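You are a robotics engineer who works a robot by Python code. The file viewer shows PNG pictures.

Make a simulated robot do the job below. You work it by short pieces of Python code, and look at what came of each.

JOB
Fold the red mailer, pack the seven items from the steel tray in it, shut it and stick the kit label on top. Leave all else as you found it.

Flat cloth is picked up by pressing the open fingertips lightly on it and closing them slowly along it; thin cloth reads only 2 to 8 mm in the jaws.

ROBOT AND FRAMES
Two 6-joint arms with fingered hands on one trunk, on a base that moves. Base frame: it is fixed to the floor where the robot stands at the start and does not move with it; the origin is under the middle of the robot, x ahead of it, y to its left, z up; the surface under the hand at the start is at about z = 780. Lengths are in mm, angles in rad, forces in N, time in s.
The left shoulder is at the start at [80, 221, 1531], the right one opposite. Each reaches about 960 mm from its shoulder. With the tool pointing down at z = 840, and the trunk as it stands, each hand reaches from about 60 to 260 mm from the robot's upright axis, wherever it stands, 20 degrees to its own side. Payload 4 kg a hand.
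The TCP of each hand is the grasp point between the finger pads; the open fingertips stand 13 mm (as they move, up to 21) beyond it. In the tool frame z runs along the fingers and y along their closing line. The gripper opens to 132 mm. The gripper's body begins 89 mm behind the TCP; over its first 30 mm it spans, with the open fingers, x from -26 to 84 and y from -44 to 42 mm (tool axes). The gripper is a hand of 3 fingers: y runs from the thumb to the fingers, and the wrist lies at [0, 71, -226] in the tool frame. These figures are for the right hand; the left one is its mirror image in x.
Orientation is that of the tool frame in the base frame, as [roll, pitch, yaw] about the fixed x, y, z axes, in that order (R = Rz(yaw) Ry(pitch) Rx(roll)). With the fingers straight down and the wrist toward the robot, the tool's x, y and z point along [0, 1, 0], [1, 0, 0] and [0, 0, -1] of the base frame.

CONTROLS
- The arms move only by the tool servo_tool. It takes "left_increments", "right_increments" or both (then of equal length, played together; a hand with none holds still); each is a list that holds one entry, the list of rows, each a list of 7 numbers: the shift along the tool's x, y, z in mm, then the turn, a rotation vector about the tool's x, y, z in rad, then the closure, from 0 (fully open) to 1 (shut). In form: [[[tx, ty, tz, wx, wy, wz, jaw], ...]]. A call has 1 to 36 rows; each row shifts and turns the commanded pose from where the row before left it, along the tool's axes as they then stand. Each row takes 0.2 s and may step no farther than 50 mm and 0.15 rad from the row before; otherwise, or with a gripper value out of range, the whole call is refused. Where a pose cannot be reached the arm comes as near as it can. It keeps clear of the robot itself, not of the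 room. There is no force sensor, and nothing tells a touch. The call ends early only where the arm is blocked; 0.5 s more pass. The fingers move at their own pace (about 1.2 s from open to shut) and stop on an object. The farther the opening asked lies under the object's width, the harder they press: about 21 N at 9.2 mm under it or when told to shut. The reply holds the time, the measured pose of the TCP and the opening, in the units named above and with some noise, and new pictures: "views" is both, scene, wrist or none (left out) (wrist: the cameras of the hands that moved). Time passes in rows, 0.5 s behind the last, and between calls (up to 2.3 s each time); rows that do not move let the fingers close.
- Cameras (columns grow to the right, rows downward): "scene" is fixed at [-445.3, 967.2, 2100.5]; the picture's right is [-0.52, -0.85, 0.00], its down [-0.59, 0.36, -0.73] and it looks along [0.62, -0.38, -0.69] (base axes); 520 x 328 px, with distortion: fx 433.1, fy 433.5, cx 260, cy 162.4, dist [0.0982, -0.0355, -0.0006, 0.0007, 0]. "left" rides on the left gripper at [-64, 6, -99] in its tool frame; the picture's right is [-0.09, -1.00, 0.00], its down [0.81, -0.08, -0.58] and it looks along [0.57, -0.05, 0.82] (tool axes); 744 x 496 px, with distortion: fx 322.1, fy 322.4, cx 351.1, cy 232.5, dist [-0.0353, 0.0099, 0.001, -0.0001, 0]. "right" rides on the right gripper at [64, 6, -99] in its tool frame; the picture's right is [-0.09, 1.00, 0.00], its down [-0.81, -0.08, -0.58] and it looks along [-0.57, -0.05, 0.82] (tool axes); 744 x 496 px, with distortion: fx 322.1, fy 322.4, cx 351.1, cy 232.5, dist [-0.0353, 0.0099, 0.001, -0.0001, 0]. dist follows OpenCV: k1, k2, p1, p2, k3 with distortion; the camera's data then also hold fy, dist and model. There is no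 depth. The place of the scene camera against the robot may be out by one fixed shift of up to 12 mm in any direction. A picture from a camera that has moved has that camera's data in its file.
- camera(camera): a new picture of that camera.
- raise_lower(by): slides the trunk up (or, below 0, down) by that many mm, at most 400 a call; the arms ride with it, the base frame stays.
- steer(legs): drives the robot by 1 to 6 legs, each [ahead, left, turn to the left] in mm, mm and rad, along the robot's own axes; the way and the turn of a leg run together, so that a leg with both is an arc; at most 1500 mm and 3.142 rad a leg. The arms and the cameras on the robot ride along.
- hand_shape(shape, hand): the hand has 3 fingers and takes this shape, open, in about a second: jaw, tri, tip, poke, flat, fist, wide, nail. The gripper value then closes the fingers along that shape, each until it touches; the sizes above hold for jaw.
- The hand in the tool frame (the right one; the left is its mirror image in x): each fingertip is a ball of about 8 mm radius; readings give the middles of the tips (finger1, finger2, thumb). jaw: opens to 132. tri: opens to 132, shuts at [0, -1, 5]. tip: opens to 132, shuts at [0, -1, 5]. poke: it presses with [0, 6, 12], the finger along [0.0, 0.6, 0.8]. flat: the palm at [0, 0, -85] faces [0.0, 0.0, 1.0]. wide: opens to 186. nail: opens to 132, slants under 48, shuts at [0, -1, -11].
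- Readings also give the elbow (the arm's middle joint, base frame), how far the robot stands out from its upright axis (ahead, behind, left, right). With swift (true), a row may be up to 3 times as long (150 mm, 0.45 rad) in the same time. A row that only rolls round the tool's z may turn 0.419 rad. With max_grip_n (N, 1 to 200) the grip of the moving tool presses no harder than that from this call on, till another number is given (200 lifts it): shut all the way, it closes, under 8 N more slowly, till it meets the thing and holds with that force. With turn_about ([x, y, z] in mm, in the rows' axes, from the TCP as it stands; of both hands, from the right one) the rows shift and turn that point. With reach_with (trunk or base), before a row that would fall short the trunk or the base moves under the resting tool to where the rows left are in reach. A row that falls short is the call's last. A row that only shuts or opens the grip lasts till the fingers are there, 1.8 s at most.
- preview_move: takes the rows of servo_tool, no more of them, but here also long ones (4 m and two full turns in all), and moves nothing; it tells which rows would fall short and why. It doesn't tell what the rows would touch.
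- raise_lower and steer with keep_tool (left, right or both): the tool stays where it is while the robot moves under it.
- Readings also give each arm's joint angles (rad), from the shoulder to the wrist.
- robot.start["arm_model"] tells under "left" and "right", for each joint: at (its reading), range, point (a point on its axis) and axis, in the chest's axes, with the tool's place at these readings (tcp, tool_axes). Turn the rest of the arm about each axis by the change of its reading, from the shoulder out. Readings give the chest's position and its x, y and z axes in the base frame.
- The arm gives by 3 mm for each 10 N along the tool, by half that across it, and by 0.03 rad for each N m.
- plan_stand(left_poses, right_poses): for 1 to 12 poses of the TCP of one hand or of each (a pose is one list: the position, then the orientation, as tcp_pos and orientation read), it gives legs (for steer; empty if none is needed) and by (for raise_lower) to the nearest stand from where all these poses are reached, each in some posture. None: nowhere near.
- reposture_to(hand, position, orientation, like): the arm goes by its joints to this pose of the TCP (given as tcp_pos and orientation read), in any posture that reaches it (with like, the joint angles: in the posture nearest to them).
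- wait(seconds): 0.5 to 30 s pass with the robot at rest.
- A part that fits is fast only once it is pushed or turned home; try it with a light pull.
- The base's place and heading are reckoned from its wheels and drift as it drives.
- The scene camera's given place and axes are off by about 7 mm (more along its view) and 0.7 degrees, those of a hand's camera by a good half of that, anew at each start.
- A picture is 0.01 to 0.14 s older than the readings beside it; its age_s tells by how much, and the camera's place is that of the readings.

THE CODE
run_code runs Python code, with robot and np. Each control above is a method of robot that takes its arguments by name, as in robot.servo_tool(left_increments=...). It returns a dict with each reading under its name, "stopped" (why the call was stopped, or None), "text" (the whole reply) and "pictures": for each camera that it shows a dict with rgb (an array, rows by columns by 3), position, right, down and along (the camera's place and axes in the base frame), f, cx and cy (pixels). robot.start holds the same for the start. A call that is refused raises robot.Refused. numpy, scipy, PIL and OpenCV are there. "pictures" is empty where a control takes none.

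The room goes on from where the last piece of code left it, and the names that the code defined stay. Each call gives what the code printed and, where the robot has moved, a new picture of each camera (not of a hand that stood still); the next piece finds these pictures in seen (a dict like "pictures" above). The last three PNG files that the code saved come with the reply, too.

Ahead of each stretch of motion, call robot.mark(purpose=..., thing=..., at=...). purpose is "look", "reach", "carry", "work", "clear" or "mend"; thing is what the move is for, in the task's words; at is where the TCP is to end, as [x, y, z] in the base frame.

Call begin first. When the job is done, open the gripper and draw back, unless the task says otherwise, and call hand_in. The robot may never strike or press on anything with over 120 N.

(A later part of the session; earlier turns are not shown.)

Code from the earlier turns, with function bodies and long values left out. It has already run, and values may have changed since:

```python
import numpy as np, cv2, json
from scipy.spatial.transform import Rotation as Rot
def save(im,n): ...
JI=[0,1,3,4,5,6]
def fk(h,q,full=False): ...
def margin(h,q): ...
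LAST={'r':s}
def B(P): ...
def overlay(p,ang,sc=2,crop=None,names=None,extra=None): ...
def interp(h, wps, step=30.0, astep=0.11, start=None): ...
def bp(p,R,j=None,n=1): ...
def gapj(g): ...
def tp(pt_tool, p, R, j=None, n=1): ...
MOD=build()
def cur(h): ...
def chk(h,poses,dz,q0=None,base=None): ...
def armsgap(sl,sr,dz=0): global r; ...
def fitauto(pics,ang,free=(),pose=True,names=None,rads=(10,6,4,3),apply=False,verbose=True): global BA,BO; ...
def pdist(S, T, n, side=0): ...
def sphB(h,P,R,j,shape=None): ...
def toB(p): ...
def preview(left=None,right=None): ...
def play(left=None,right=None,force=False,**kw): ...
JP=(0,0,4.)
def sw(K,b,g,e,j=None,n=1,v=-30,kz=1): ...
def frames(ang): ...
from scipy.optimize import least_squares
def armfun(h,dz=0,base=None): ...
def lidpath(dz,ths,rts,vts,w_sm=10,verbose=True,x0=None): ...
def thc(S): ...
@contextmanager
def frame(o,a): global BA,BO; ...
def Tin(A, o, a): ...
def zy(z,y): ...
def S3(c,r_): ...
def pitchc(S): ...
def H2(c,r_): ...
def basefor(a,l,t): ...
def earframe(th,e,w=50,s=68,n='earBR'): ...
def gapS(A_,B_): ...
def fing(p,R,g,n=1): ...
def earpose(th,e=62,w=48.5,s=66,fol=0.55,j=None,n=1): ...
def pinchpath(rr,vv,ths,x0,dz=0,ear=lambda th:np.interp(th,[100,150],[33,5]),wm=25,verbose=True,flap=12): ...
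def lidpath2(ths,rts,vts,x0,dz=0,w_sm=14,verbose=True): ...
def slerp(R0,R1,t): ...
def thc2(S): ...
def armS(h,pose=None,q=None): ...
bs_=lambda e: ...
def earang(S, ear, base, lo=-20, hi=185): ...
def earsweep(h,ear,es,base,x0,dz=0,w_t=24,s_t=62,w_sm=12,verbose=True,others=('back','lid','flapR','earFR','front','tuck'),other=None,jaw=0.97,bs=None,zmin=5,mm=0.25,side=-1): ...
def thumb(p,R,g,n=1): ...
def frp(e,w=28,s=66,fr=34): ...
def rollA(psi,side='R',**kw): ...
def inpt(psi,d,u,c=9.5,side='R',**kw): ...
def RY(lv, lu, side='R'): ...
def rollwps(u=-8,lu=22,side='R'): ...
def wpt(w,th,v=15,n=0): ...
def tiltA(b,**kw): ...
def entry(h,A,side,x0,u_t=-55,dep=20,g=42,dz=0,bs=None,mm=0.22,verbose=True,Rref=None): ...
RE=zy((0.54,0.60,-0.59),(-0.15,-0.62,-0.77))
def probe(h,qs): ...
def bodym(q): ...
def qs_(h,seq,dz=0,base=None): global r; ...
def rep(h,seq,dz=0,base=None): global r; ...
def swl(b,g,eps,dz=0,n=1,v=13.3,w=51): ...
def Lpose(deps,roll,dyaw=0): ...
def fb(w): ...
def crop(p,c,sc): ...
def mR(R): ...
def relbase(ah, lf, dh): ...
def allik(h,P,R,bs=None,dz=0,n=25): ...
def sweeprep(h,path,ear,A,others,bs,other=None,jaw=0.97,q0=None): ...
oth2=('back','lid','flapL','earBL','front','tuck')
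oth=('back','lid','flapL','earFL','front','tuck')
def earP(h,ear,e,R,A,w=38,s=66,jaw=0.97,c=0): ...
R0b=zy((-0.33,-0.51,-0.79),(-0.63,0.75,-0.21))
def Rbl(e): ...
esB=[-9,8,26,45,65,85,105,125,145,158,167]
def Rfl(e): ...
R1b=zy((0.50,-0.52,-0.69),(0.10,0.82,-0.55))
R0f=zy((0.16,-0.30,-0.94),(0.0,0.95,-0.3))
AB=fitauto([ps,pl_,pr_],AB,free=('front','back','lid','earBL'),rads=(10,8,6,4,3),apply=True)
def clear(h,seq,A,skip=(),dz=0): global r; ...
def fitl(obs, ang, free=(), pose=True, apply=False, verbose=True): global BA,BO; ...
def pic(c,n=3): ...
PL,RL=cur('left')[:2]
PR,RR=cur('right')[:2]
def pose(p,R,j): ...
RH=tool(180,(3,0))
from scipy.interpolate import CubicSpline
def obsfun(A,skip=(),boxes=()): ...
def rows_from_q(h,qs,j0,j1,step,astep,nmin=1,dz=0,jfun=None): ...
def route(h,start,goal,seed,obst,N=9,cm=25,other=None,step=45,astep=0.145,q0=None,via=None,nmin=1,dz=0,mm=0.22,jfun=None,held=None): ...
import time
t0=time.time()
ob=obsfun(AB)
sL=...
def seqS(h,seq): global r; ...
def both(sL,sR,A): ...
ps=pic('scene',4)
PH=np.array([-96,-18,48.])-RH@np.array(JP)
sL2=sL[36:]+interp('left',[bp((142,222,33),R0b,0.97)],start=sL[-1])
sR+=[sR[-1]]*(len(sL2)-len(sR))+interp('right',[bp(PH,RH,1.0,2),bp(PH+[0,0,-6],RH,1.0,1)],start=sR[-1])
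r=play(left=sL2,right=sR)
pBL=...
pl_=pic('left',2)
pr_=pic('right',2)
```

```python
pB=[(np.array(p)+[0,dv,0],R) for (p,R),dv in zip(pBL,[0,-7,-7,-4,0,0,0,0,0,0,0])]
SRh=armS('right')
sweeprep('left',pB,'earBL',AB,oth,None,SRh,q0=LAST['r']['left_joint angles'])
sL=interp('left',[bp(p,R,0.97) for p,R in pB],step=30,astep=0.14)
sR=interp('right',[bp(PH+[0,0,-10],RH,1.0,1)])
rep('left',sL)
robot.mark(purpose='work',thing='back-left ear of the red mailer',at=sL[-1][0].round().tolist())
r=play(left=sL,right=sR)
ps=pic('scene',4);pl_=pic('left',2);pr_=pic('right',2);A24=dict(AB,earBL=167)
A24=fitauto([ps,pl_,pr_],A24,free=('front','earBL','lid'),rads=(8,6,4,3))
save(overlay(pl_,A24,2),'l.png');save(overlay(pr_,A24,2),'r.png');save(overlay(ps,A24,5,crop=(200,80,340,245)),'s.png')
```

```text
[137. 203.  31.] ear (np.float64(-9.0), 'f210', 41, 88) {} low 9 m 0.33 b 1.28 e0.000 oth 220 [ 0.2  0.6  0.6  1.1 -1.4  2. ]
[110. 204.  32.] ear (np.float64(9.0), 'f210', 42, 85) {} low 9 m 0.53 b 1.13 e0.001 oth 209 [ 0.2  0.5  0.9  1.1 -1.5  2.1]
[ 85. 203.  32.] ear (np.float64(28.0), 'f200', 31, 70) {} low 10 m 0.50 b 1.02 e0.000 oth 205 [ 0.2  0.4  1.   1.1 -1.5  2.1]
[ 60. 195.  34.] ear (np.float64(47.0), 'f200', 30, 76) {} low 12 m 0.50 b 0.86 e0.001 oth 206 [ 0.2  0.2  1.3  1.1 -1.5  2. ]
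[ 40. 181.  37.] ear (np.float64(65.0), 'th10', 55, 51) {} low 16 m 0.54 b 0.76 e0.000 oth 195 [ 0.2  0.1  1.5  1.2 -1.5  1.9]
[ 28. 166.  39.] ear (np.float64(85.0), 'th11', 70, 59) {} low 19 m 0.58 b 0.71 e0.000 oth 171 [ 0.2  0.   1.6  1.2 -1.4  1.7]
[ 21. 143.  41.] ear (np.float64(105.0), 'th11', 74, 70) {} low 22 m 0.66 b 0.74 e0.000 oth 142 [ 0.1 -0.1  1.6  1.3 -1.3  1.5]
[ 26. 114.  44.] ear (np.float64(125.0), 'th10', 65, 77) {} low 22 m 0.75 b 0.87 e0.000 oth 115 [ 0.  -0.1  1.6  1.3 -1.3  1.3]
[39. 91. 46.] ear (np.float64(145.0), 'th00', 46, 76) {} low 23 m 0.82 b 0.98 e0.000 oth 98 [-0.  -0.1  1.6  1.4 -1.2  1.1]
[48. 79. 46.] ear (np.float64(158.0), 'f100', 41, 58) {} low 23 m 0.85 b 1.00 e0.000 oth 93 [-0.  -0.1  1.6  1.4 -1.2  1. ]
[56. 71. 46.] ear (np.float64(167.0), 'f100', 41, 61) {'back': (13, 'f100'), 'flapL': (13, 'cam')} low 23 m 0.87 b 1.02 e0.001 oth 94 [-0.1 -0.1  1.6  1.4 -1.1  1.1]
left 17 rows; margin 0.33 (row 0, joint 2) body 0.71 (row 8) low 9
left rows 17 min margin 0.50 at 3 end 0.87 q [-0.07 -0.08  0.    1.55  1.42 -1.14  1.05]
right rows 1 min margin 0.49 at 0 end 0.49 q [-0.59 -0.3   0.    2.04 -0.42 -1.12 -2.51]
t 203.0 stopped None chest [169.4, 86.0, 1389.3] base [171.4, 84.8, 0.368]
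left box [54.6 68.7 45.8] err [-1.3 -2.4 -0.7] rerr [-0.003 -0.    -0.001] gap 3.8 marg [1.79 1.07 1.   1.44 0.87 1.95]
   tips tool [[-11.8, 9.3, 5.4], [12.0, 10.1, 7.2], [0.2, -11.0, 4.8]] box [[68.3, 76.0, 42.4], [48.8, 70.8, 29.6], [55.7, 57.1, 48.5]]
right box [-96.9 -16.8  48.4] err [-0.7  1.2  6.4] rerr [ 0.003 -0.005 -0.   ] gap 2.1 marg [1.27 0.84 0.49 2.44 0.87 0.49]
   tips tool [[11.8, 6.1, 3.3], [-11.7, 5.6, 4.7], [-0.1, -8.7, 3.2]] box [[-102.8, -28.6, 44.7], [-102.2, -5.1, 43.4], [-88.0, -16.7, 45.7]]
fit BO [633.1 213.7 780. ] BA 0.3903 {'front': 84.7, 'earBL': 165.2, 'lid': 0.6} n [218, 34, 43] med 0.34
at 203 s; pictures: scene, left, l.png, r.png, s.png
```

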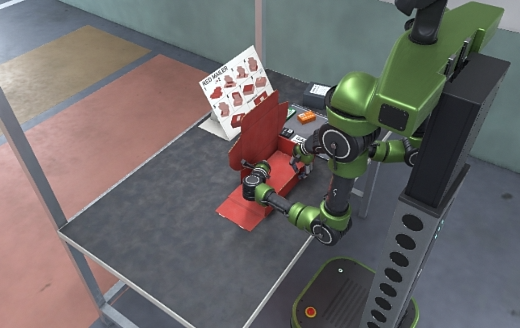

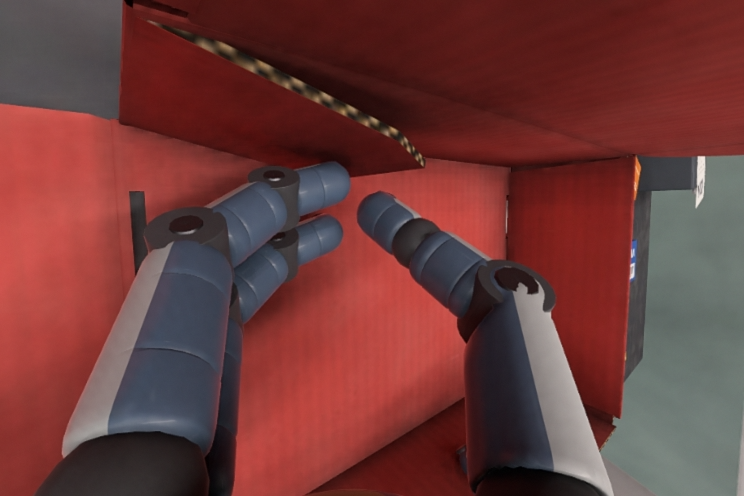

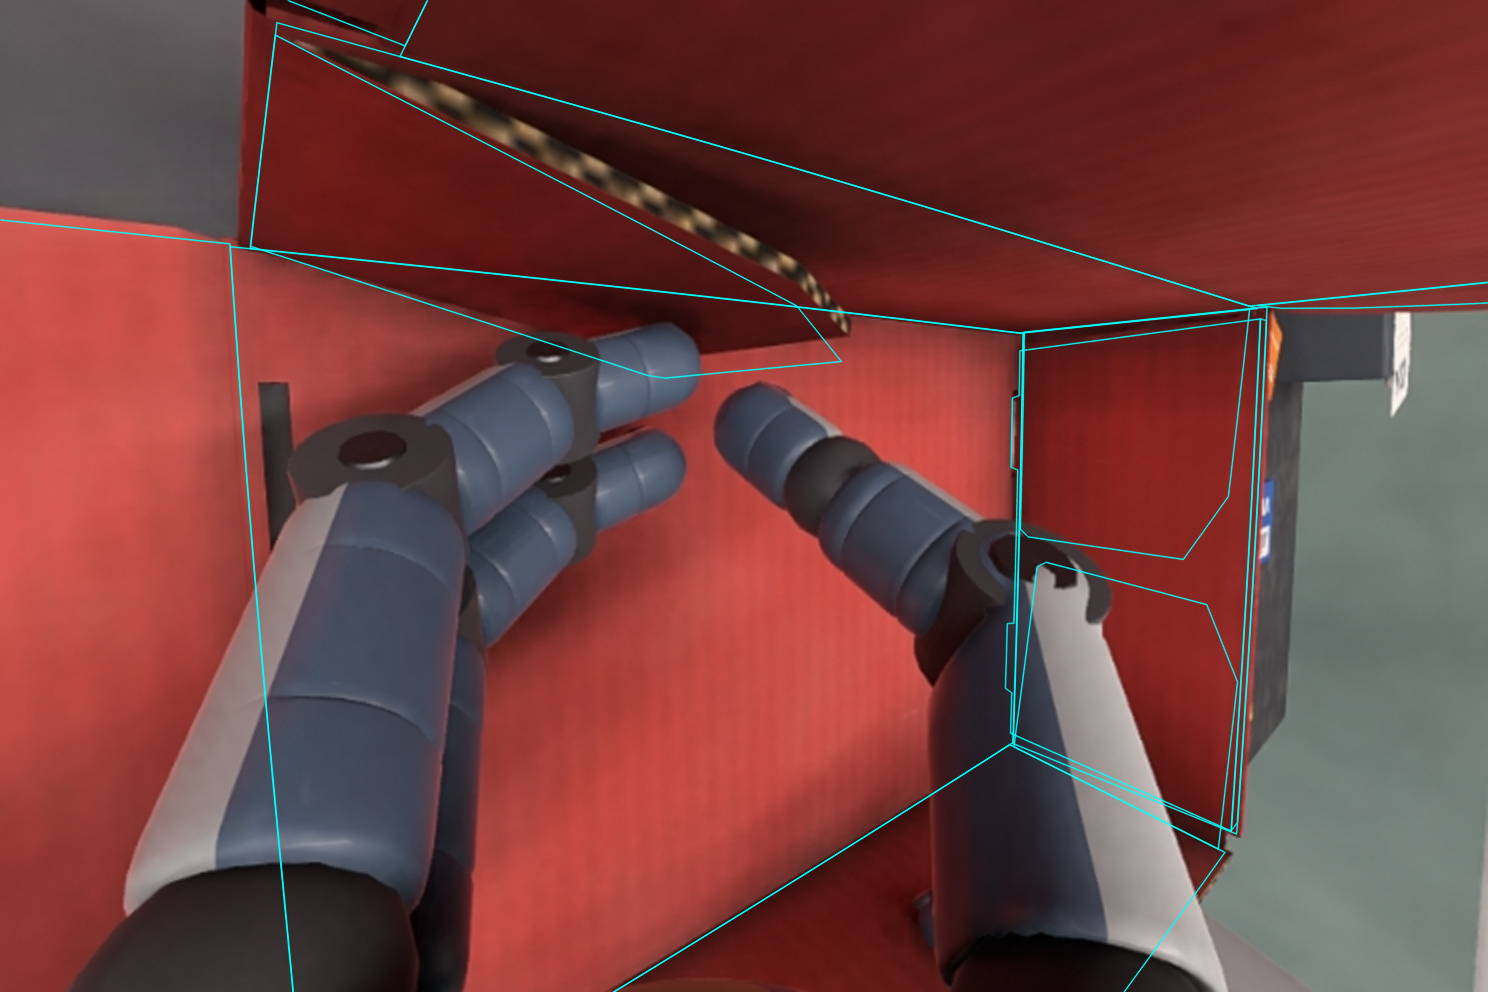

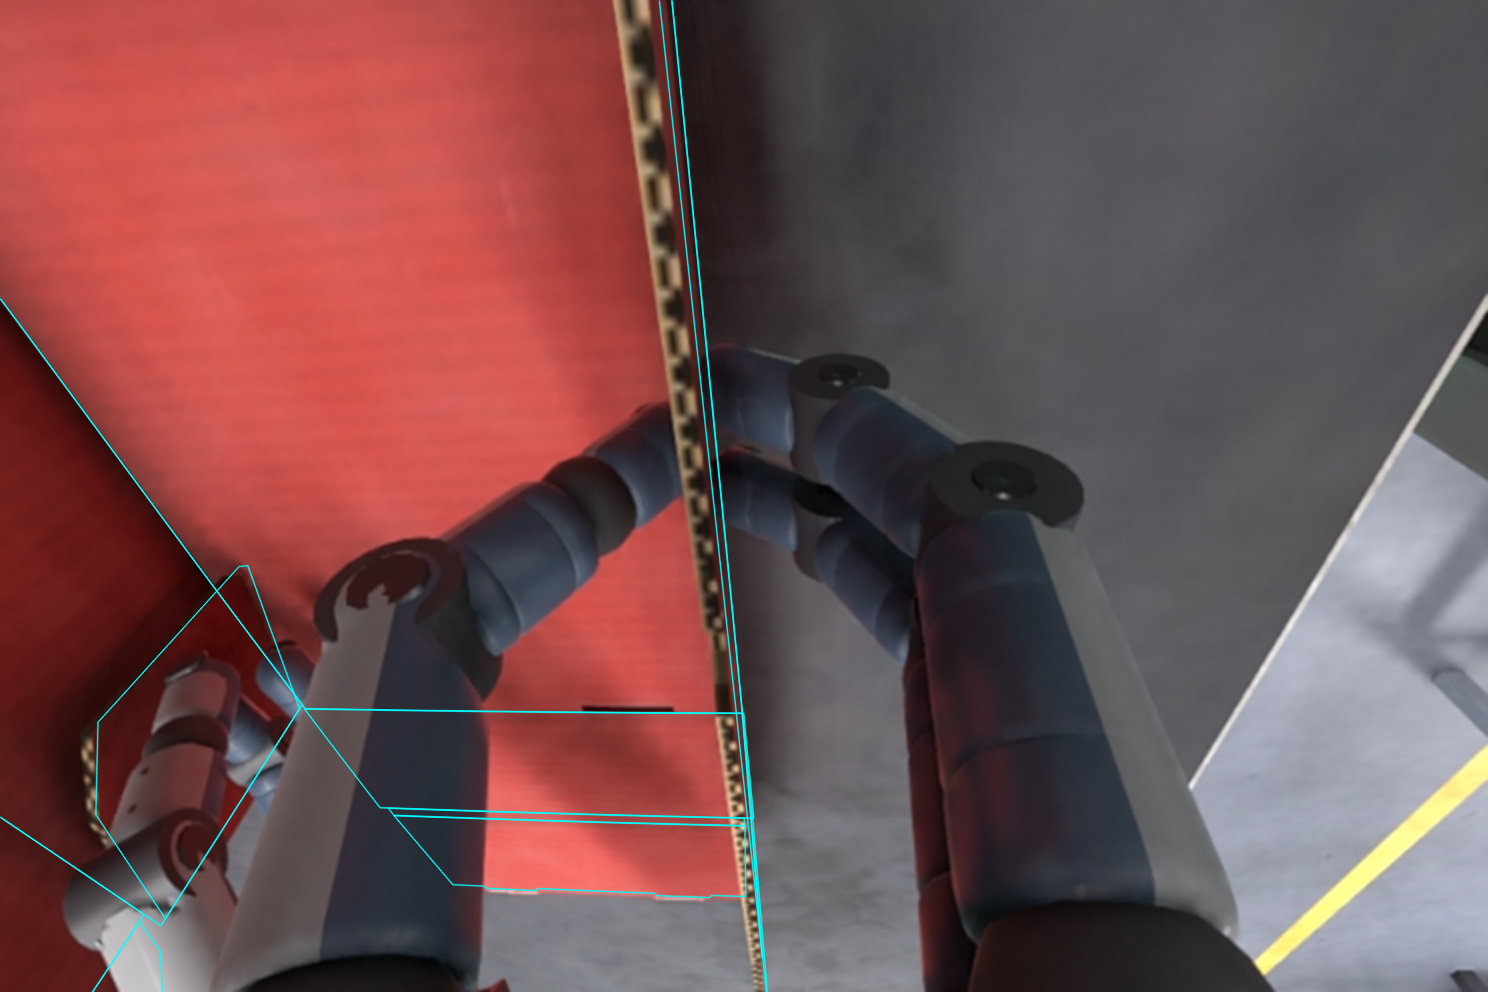

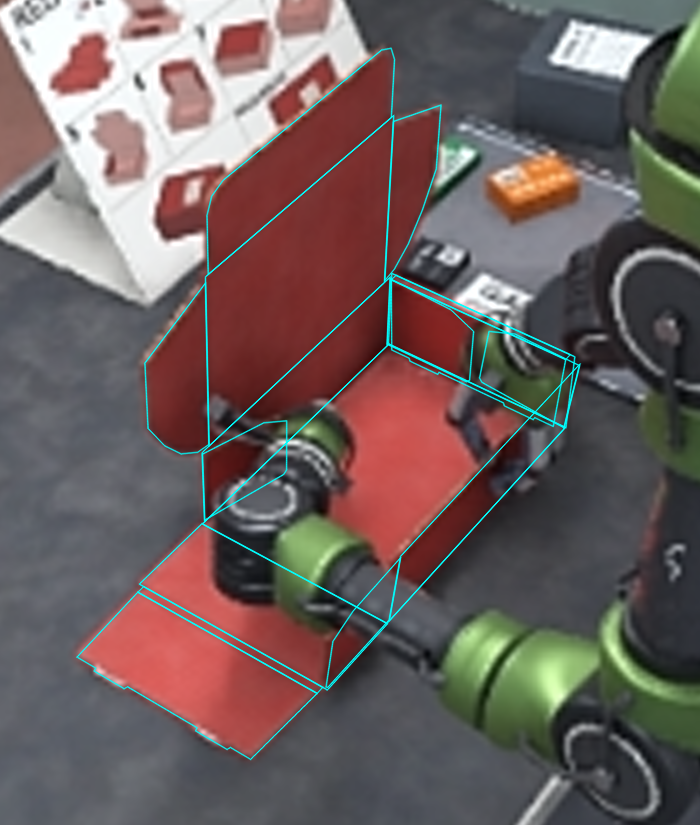

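```python
AB3=dict(AB,earBL=98)
pFL=[(earP('left','earFL',e,Rfl(e),AB3,w=np.interp(e,[0,150],[46,42]),s=np.interp(e,[0,100,167],[62,68,74])),Rfl(e)) for e in [0,20,40,60,80,100,120,140,155,164]]
SRh=armS('right')
sweeprep('left',pFL,'earFL',AB3,oth2,None,SRh,q0=LAST['r']['left_joint angles'])
ob=obsfun(AB3)
sL=interp('left',[bp((26,80,54),R1b,0.97),bp((-8,98,78),slerp(R1b,R0f,0.25),0.97)],step=40,astep=0.14)
sL+=route('left',sL[-1],pose(pFL[0][0]+[-14,0,4],R0f,0.97),None,ob,N=7,via=[(-45,150,115),(-100,195,115)],cm=16,other=lambda x:SRh)
rep('left',sL)
for p,c in zip(sL,clear('left',sL,AB3)): print(B(p[0]).round(),c)
```

```text
[-118.  200.   50.] ear (np.float64(0.0), 'f100', 43, 72) {} low 31 m 0.32 b 0.19 e0.000 oth 154 [ 0.3 -0.4  2.   1.  -1.7  1.4]
[-92. 203.  51.] ear (np.float64(20.0), 'f100', 43, 76) {} low 32 m 0.31 b 0.28 e0.000 oth 158 [ 0.2 -0.3  2.   1.  -1.7  1.5]
[-73. 202.  52.] ear (np.float64(40.0), 'th11', 79, 49) {} low 33 m 0.32 b 0.35 e0.000 oth 158 [ 0.2 -0.2  1.9  1.  -1.7  1.5]
[-53. 194.  53.] ear (np.float64(60.0), 'th11', 79, 57) {} low 34 m 0.31 b 0.44 e0.000 oth 157 [ 0.2 -0.2  1.8  1.1 -1.7  1.5]
[-35. 176.  54.] ear (np.float64(80.0), 'th11', 80, 66) {} low 35 m 0.32 b 0.57 e0.000 oth 147 [ 0.2 -0.1  1.8  1.1 -1.7  1.6]
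[-25. 150.  54.] ear (np.float64(100.0), 'th10', 69, 73) {} low 35 m 0.36 b 0.73 e0.000 oth 129 [ 0.1 -0.   1.7  1.2 -1.6  1.6]
[-26. 120.  53.] ear (np.float64(120.0), 'th10', 69, 78) {'earBL': (11, 'f100')} low 33 m 0.40 b 0.88 e0.000 oth 106 [ 0.1 -0.   1.6  1.2 -1.6  1.7]
[-38.  94.  51.] ear (np.float64(140.0), 'f200', 38, 58) {} low 31 m 0.44 b 0.99 e0.000 oth 79 [ 0.  -0.   1.6  1.3 -1.6  1.7]
[-48.  81.  50.] ear (np.float64(155.0), 'f200', 38, 61) {} low 30 m 0.46 b 1.03 e0.000 oth 66 [ 0.  -0.1  1.6  1.3 -1.5  1.7]
[-56.  74.  50.] ear (np.float64(164.0), 'f200', 38, 63) {'front': (14, 'f220')} low 29 m 0.48 b 1.03 e0.001 oth 58 [-0.  -0.1  1.6  1.3 -1.5  1.7]
left 8 rows; margin 0.30 (row 7, joint 4) body 0.14 (row 7) low 30
[26. 80. 54.] (-12, 'earBL', 'f112')
[ 9. 89. 66.] (-8, 'earBL', 'f111')
[-8. 98. 78.] (4, 'earBL', 'f101')
[-40. 118.  97.] (30, 'earFL', 'f220')
[-73. 137. 113.] (15, 'front', 'f200')
[-110.  156.  113.] (19, 'earFL', 'f100')
[-136.  177.   89.] (14, 'earFL', 'f100')
[-132.  200.   54.] (13, 'earFL', 'f100')
at 203 s; pictures: none, as the robot has not moved
```

```python
sL=interp('left',[bp((26,80,54),R1b,0.97),bp((-8,98,78),slerp(R1b,R0f,0.25),0.97)],step=40,astep=0.14)
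sL+=route('left',sL[-1],pose(pFL[0][0]+[-14,0,4],R0f,0.97),None,ob,N=7,via=[(-45,150,115),(-100,195,115)],cm=20,other=lambda x:SRh,step=32)
print(clear('left',sL,AB3))
robot.mark(purpose='reach',thing='front-left ear of the red mailer',at=sL[-1][0].round().tolist())
r=play(left=sL)
ps=pic('scene',4);pl_=pic('left',2);pr_=pic('right',2)
A24=fitauto([ps,pl_,pr_],AB3,free=('front','earBL','lid'),rads=(14,10,6,4,3))
save(overlay(pl_,A24,2),'l.png');save(overlay(pr_,A24,2),'r.png');save(overlay(ps,A24,5,crop=(200,80,340,245)),'s.png')
```

```text
[(-12, 'earBL', 'f112'), (-8, 'earBL', 'f111'), (4, 'earBL', 'f101'), (23, 'earBL', 'f100'), (28, 'front', 'f201'), (18, 'front', 'f200'), (21, 'earFL', 'f200'), (18, 'earFL', 'f100'), (19, 'earFL', 'f100'), (13, 'earFL', 'f100')]
left rows 10 min margin 0.30 at 9 end 0.30 q [ 0.26 -0.4   0.    2.06  1.02 -1.7   1.43]
t 205.6 stopped None chest [169.0, 85.9, 1389.3] base [171.4, 84.8, 0.368]
left box [-133.9  198.9   52.3] err [-1.7 -1.1 -1.8] rerr [-0.001 -0.006 -0.001] gap 3.1 marg [1.6  0.74 0.49 1.84 0.31 1.59]
   tips tool [[-12.2, 10.7, 6.0], [12.0, 10.1, 7.2], [0.2, -11.0, 4.8]] box [[-120.8, 207.9, 45.3], [-144.5, 205.8, 40.6], [-133.3, 187.0, 51.1]]
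fit BO [633.6 212.7 780. ] BA 0.3906 {'front': 86.6, 'earBL': 81.5, 'lid': 0.4} n [218, 38, 27] med 0.31
at 206 s; pictures: scene, left, l.png, r.png, s.png
```

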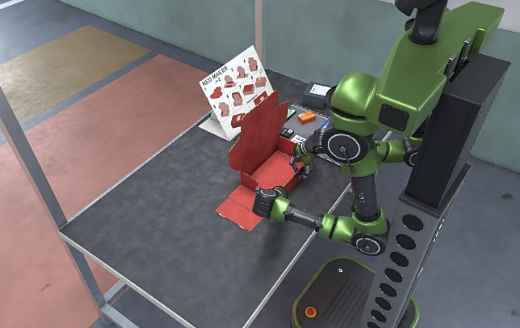

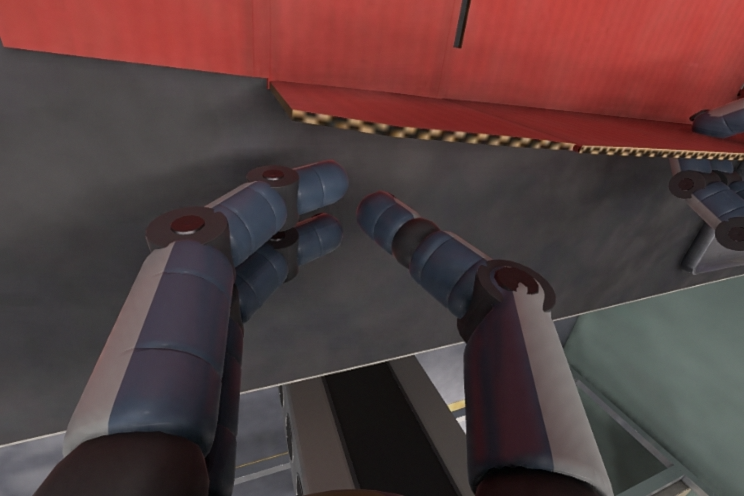

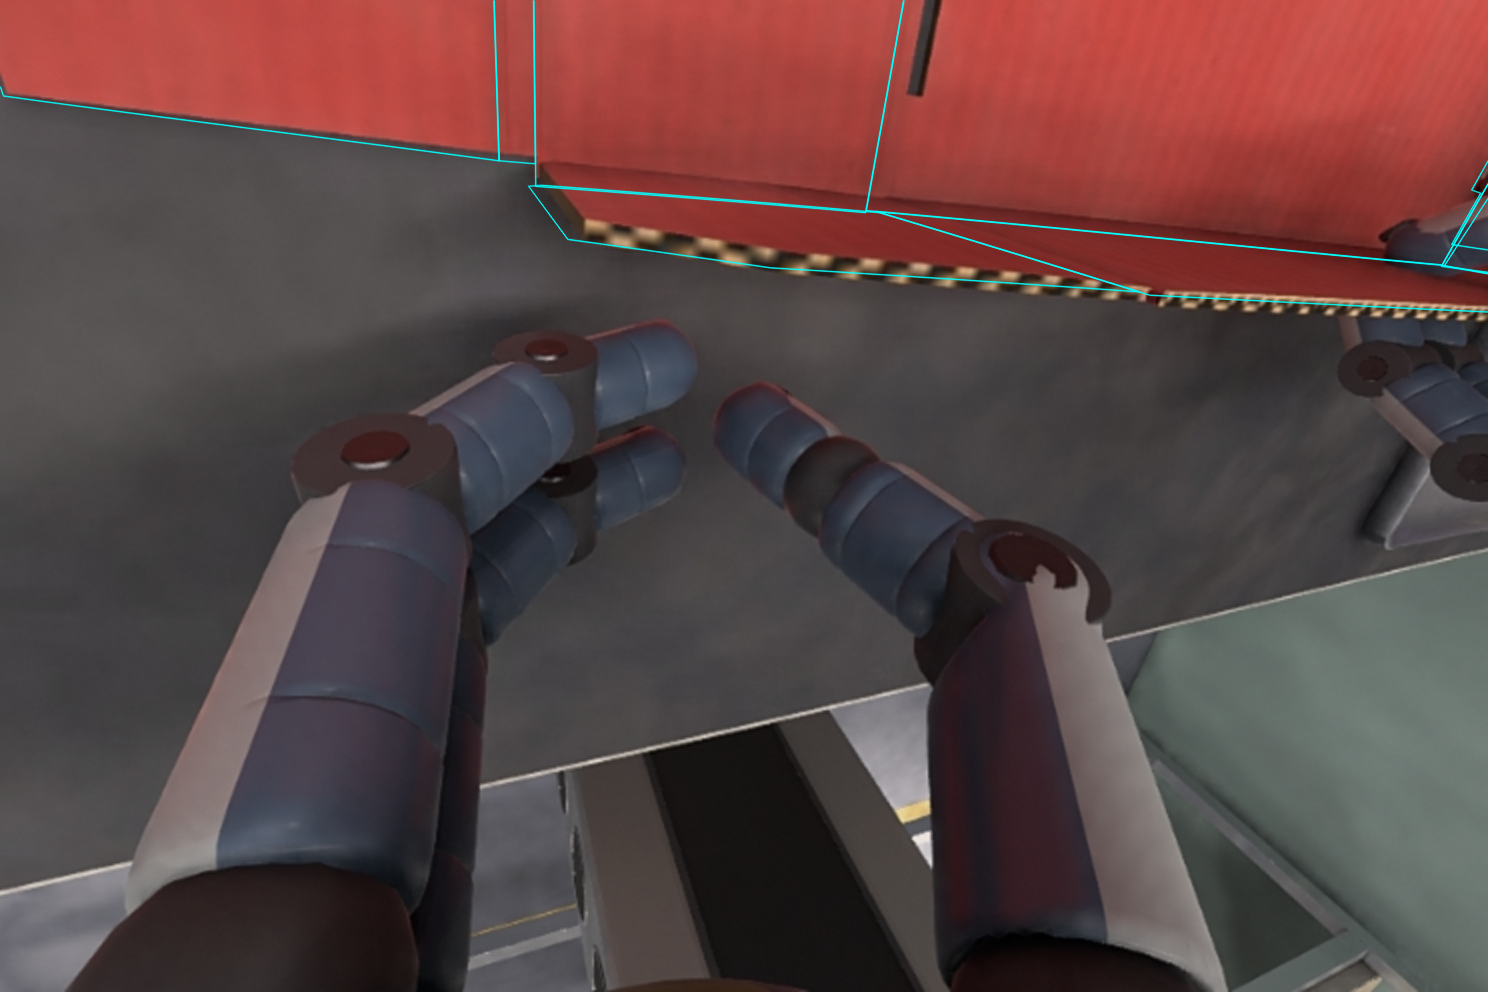

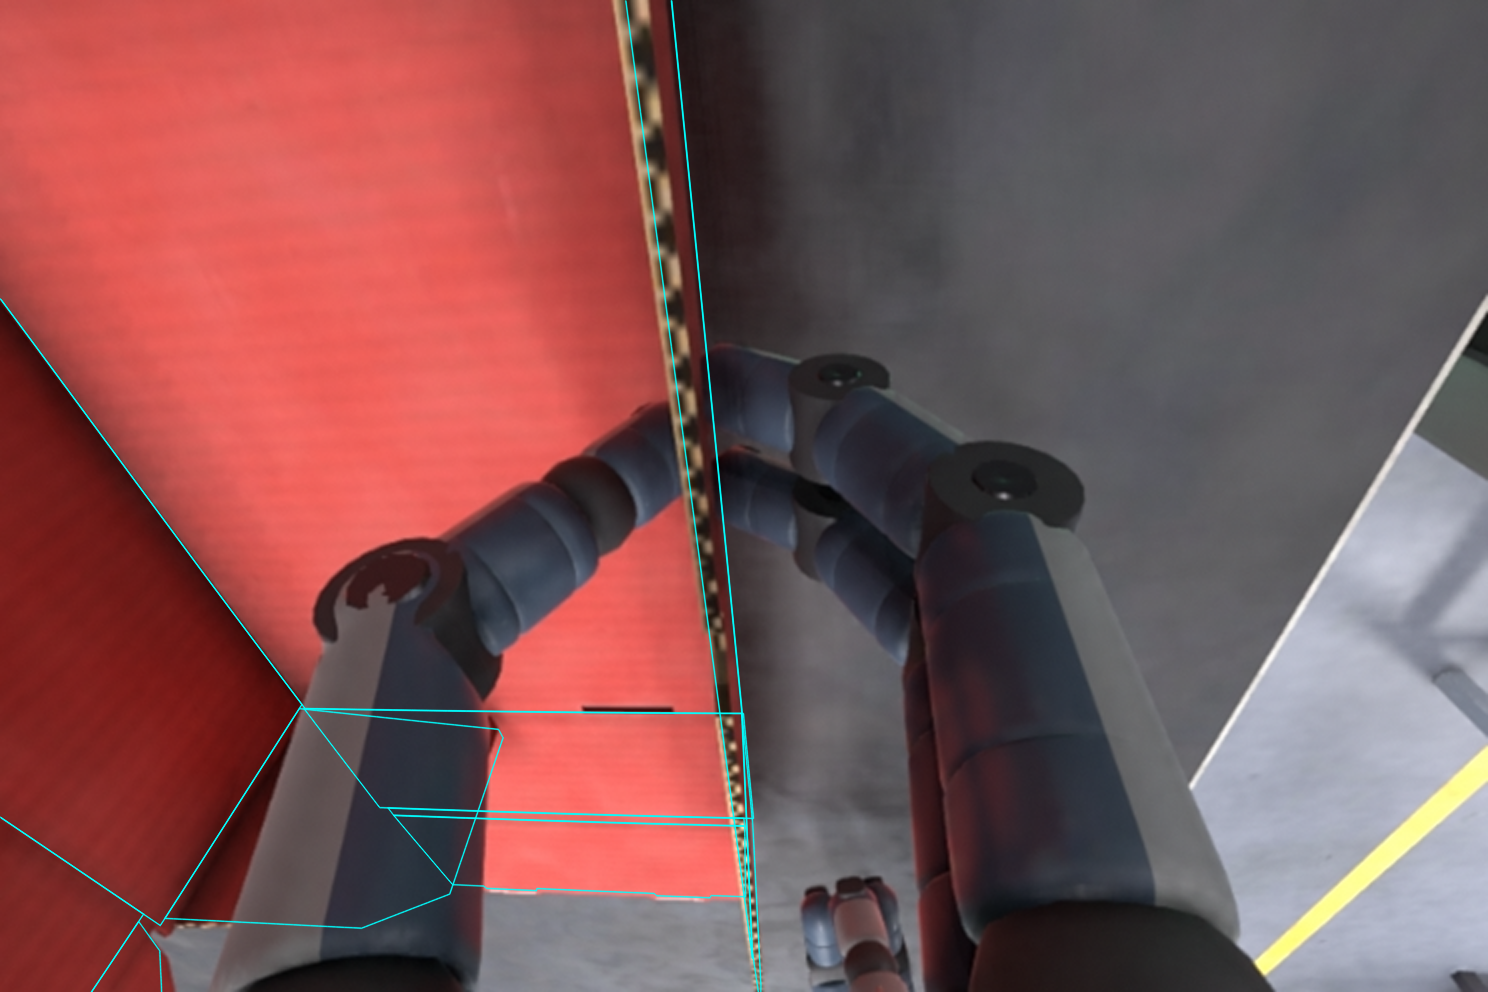

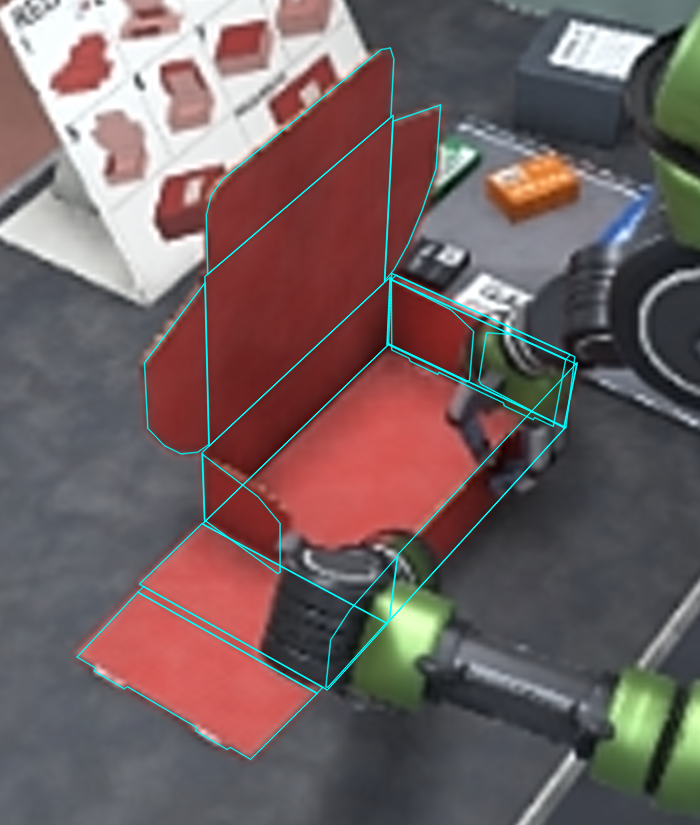

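```python
AB3['earBL']=89
pFL=[(earP('left','earFL',e,Rfl(e),AB3,w=np.interp(e,[0,150],[46,42]),s=np.interp(e,[0,100,167],[62,68,74])),Rfl(e)) for e in [0,20,40,60,80,100,120,140,155,167]]
sL=interp('left',[bp(p,R,0.97) for p,R in pFL],step=30,astep=0.14);rep('left',sL)
robot.mark(purpose='work',thing='front-left ear of the red mailer',at=sL[-1][0].round().tolist())
r=play(left=sL)
ps=pic('scene',4);pl_=pic('left',2);pr_=pic('right',2)
A24=dict(AB3,earFL=167)
A24=fitauto([ps,pl_,pr_],A24,free=('front','earBL','earFL','lid'),rads=(8,6,4,3))
save(overlay(pl_,A24,2),'l.png');save(overlay(pr_,A24,2),'r.png');save(overlay(ps,A24,5,crop=(200,80,340,245)),'s.png')
```

```text
left 10 rows; margin 0.31 (row 3, joint 4) body 0.20 (row 0) low 29
left rows 10 min margin 0.31 at 3 end 0.49 q [-0.02 -0.08  0.    1.63  1.34 -1.52  1.69]
t 208.1 stopped None chest [169.5, 86.1, 1389.3] base [171.4, 84.9, 0.368]
left box [-59.3  73.   49.3] err [-0.6  0.9 -0.2] rerr [ 0.003 -0.004 -0.003] gap 4.4 marg [1.84 1.06 0.92 1.52 0.49 1.32]
   tips tool [[-12.2, 10.7, 6.0], [12.0, 9.4, 5.3], [0.2, -11.3, 4.2]] box [[-48.7, 78.3, 36.8], [-72.5, 77.0, 40.9], [-58.8, 61.4, 52.6]]
fit BO [632.9 213.4 780. ] BA 0.3908 {'front': 84.9, 'earBL': 71.5, 'earFL': 165.6, 'lid': 0.4} n [220, 49, 36] med 0.32
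at 208 s; pictures: scene, left, l.png, r.png, s.png
```

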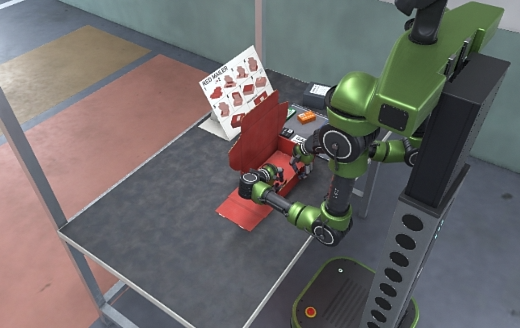

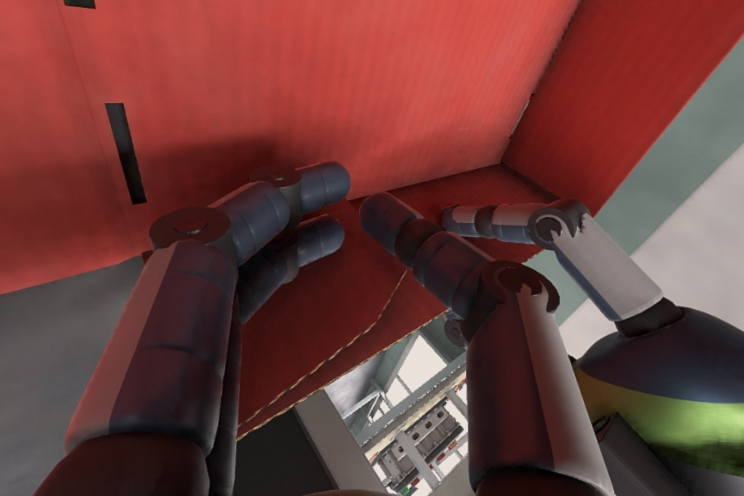

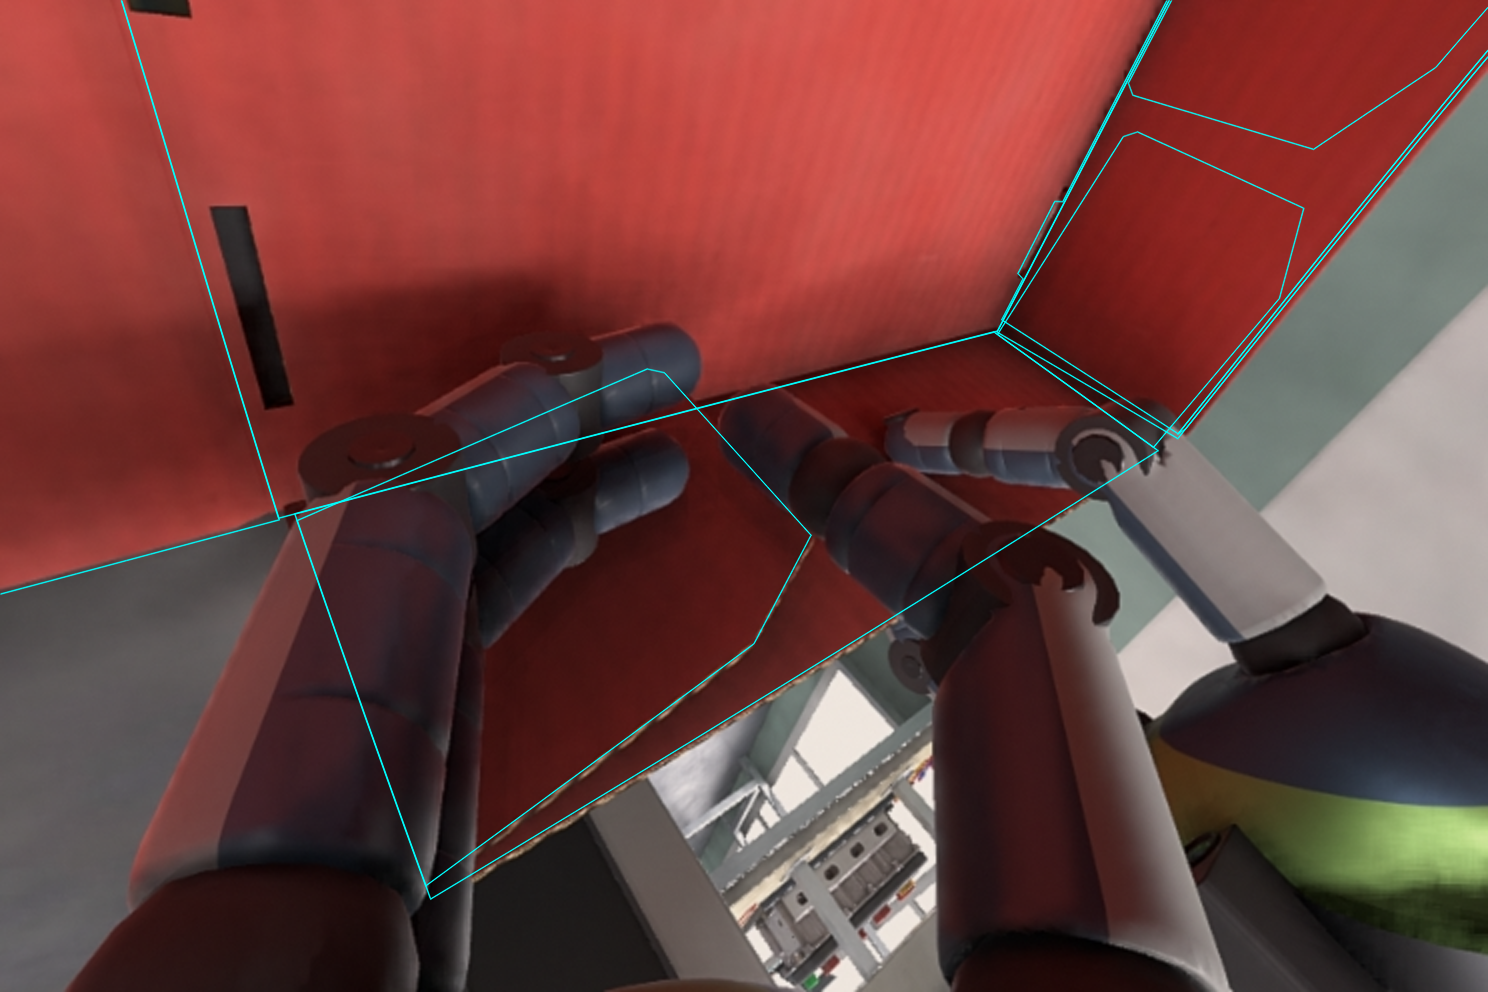

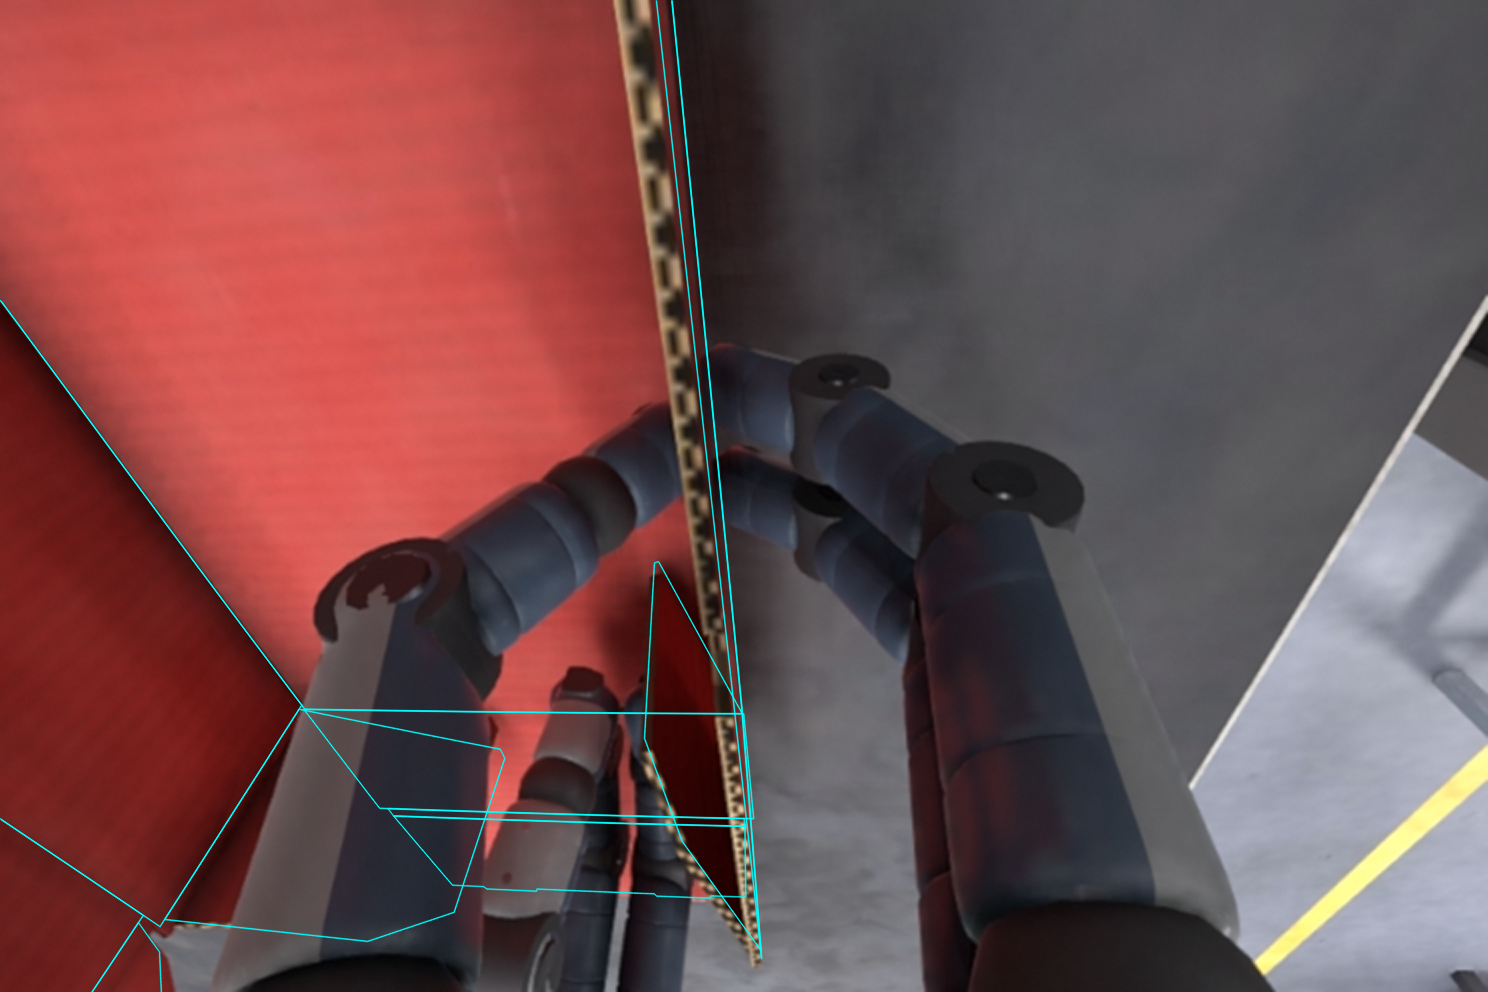

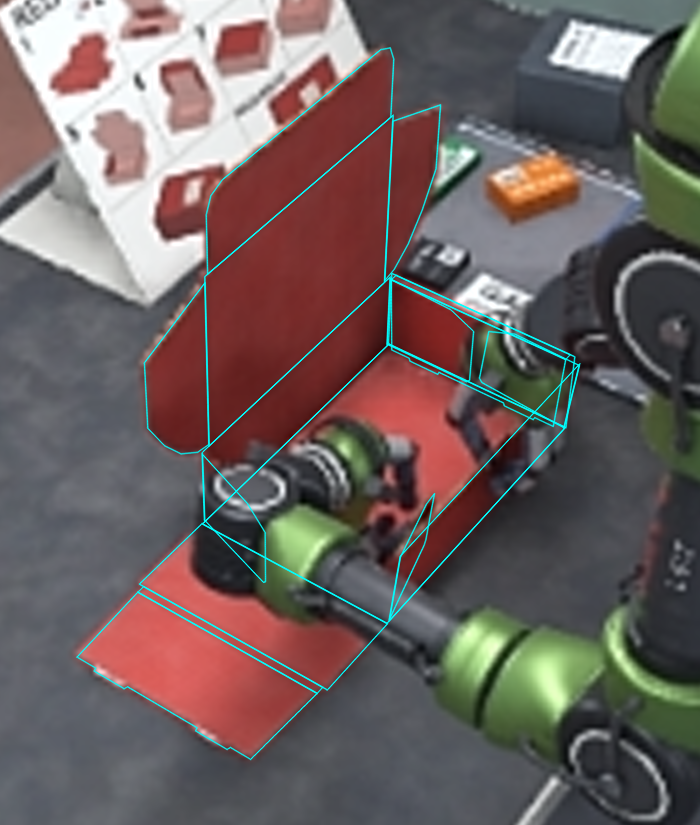

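```python
AB4=dict(AB3,earBL=89,earFL=89,front=86)
AT=dict(AB4,pitch=15)
REl=mR(RE)
Pe,Re_,qe=entry('left',AT,'L',np.array([0.7,-0.25,1.6,1.57,-1.7,1.1]),g=36,Rref=REl)
PRh,RRh=cur('right')[:2];print(PRh)
def Rtilt(b,dz=0,fol=0.7):
    Ry_=Rot.from_rotvec([0,np.radians(b),0]).as_matrix();k=np.array([93,0,0.]);pj_=PRh+RRh@np.array(JP)
    return tp(JP,k+Ry_@(pj_-k)+[0,0,dz],Rot.from_rotvec([0,np.radians(b*fol),0]).as_matrix()@RRh,1.0)
sRt=interp('right',[Rtilt(b,-1.5) for b in (0,4,8,12,15)]);rep('right',sRt)
for P in ([-58,272,42],[-75,300,42],[-85,322,44],[-85,335,60]):
    S=sphB('left',np.array(P,float),REl,gapj(36),'jaw');T=frames(AT);T0=frames(AB4)
    print(P,'fing under',pdist(S[:18],T,'inL',-1).min().round(),'thumb over',pdist(S[18:],T,'inL',1).min().round(),'flat',pdist(S,T0,'inL').min().round(),'low',(S[:,2]-S[:,3]).min().round(),S[[0,9,18],:3].round().tolist(),[(q.round(2).tolist(),bodym(q).round(2)) for q in allik('left',P,REl,n=8) if q[5]<0])
```

```text
[-60. 273.  41.] z [ 0.56 -0.61 -0.56] y [-0.12  0.61 -0.79] cost 0 q [ 0.74 -0.25  1.56  1.6  -1.76  1.06] balls [[-47.0, 288.0, 18.0], [-66.0, 276.0, 11.0], [-50.0, 250.0, 56.0]]
[-96.209 -18.     41.995]
right 5 rows; margin 0.30 (row 4, joint 5) body 0.80 (row 0) low 27
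[-58, 272, 42] fing under 1.0 thumb over 6.0 flat 2.0 low 4.0 [[-46.0, 287.0, 18.0], [-66.0, 275.0, 12.0], [-48.0, 249.0, 55.0]] [([0.72, -0.25, 0.0, 1.59, 1.57, -1.74, 1.09], np.float64(0.17))]
[-75, 300, 42] fing under 14.0 thumb over 2.0 flat 2.0 low 4.0 [[-63.0, 315.0, 18.0], [-83.0, 303.0, 12.0], [-65.0, 277.0, 55.0]] [([0.84, -0.23, 0.0, 1.57, 1.55, -1.85, 1.1], np.float64(0.19))]
[-85, 322, 44] fing under 25.0 thumb over 1.0 flat 11.0 low 6.0 [[-73.0, 337.0, 20.0], [-93.0, 325.0, 14.0], [-75.0, 299.0, 57.0]] [([0.92, -0.21, 0.0, 1.56, 1.53, -1.93, 1.1], np.float64(0.21))]
[-85, 335, 60] fing under 25.0 thumb over 17.0 flat 31.0 low 22.0 [[-73.0, 350.0, 36.0], [-93.0, 338.0, 30.0], [-75.0, 312.0, 73.0]] [([0.95, -0.2, 0.0, 1.59, 1.54, -1.96, 1.16], np.float64(0.22))]
at 208 s; pictures: none, as the robot has not moved
```

```python
def bestpose(h,P,R,x0,obst=None,j=0.97,cm=8,mm=0.25,wp=1.0,wr=40,dz=0,verbose=True,tpt=(0,0,0)):
    f,inv=armfun(h,dz)
    def res(x):
        P2,R2,q,FA=f(x);m=margin(h,q);m[2]=min(m[2],q[3]-0.35);S=np.r_[sphB(h,P2,R2,j,'jaw'),FA]
        o=[(P2+R2@np.array(tpt,float)-P)*wp,Rot.from_matrix(R2@R.T).as_rotvec()*wr,np.minimum(0,m-mm)*300,[min(0,bodym(q)-0.18)*300]]
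        if obst is not None: o.append(np.minimum(0,obst(S)-cm)*3)
        return np.concatenate(o)
    so=least_squares(res,x0,max_nfev=60);P2,R2,q,FA=f(so.x);U,_,V=np.linalg.svd(R2);R2=U@V
    if verbose: print(P2.round(),'z',R2[:,2].round(2),'y',R2[:,1].round(2),'q',so.x.round(2),'cost %.0f'%so.cost)
    return P2,R2,q
obT=obsfun(AT);ob4=obsfun(AB4)
obBoth=lambda S:np.minimum(np.minimum(obT(S),ob4(S)),obsfun(dict(AB4,pitch=7.5))(S))
Pw,Rw,qw=bestpose('left',np.array([-80,318,46.]),REl,np.array([0.8,-0.25,1.6,1.57,-1.7,1.1]),obBoth,j=gapj(46),cm=9)
S=sphB('left',Pw,Rw,gapj(46),'jaw');print(S[[0,9,18],:3].round().tolist(),obBoth(S).min())
wE=fing((-57,282,15.5),Re_,44)
sE=interp('left',[wE],start=pose(Pw,Rw,gapj(46)),step=12)
T=frames(AT)
for p in sE:
    S=sphB('left',*toB(p),'jaw');print(B(p[0]).round(),'fing',pdist(S[:18],T,'inL',-1).min().round(),'thumb',pdist(S[18:],T,'inL',1).min().round(),'low',(S[:,2]-S[:,3]).min().round())
r=LAST['r'];ck=chk('left',sE,0,q0=qw);print([(round(c[0],2),round(bodym(c[2]),2)) for c in ck])
ws=rollwps(u=-8,lu=24,side='L');ck=chk('left',[w[1][:3] for w in ws],0,q0=ck[-1][2]);SRh=armS('right')
for (psi,w),c in zip(ws,ck):
    S=sphB('left',*toB(w),'jaw');T=frames(dict(AB4,**rollA(psi,'L')))
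    cl={n:int(pdist(S,T,n).min()) for n in('lid','flapL','front','earFL','earBL','back')}
    print(psi,B(w[0]).round(),'m %.2f b %.2f'%(c[0],bodym(c[2])),{k:v for k,v in cl.items() if v<20},'R',int(gapS(S,SRh).min()),'low',(S[:,2]-S[:,3]).min().round())
```

```text
[-78. 318.  48.] z [ 0.45 -0.56 -0.7 ] y [-0.37  0.6  -0.71] q [ 0.85 -0.25  1.68  1.47 -1.76  1.36] cost 57
[[-75.0, 336.0, 18.0], [-94.0, 323.0, 16.0], [-62.0, 293.0, 61.0]] 7.745089327178015
[-74. 308.  47.] fing 19.0 thumb 9.0 low 6.0
[-69. 297.  45.] fing 14.0 thumb 10.0 low 4.0
[-65. 287.  44.] fing 9.0 thumb 10.0 low 3.0
[-61. 277.  43.] fing 5.0 thumb 10.0 low 1.0
[-56. 267.  42.] fing 0.0 thumb 10.0 low -0.0
[(np.float64(0.25), np.float64(0.17)), (np.float64(0.26), np.float64(0.17)), (np.float64(0.26), np.float64(0.17)), (np.float64(0.27), np.float64(0.17)), (np.float64(0.27), np.float64(0.17))]
12 [-52. 272.  48.] m 0.09 b 0.30 {} R 241 low 7.0
28 [-44. 258.  88.] m 0.15 b 0.26 {} R 217 low 46.0
45 [-34. 231. 125.] m 0.24 b 0.23 {} R 184 low 81.0
60 [-24. 200. 150.] m 0.35 b 0.21 {} R 154 low 105.0
75 [-16. 165. 166.] m 0.47 b 0.27 {} R 125 low 121.0
90 [-10. 127. 172.] m 0.57 b 0.47 {} R 99 low 127.0
112 [-10. 108. 168.] m 0.58 b 0.61 {} R 87 low 125.0
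132 [-10.  95. 156.] m 0.60 b 0.73 {} R 78 low 118.0
150 [-10.  89. 136.] m 0.58 b 0.87 {} R 68 low 108.0
166 [-10.  84. 119.] m 0.52 b 0.89 {} R 57 low 97.0
180 [-10.  77. 104.] m 0.52 b 0.96 {} R 26 low 85.0
183 [-10.  79. 101.] m 0.55 b 1.01 {} R 10 low 84.0
184 [-10.  94. 103.] m 0.53 b 1.00 {'earFL': 13} R 19 low 79.0
186 [-10. 109. 103.] m 0.51 b 0.98 {'earFL': 14} R 33 low 76.0
196 [-10. 110.  82.] m 0.55 b 0.91 {'earFL': 2, 'earBL': 5} R 53 low 56.0
212 [-10. 110.  63.] m 0.60 b 0.90 {'earFL': -2, 'earBL': -1} R 58 low 36.0
230 [-10. 114.  47.] m 0.64 b 0.90 {'earFL': -5, 'earBL': -5} R 59 low 21.0
247 [-10. 120.  36.] m 0.67 b 0.90 {'earFL': -7, 'earBL': -7} R 61 low 13.0
260 [-10. 126.  29.] m 0.68 b 0.90 {'earFL': -7, 'earBL': -8} R 65 low 9.0
at 208 s; pictures: none, as the robot has not moved
```

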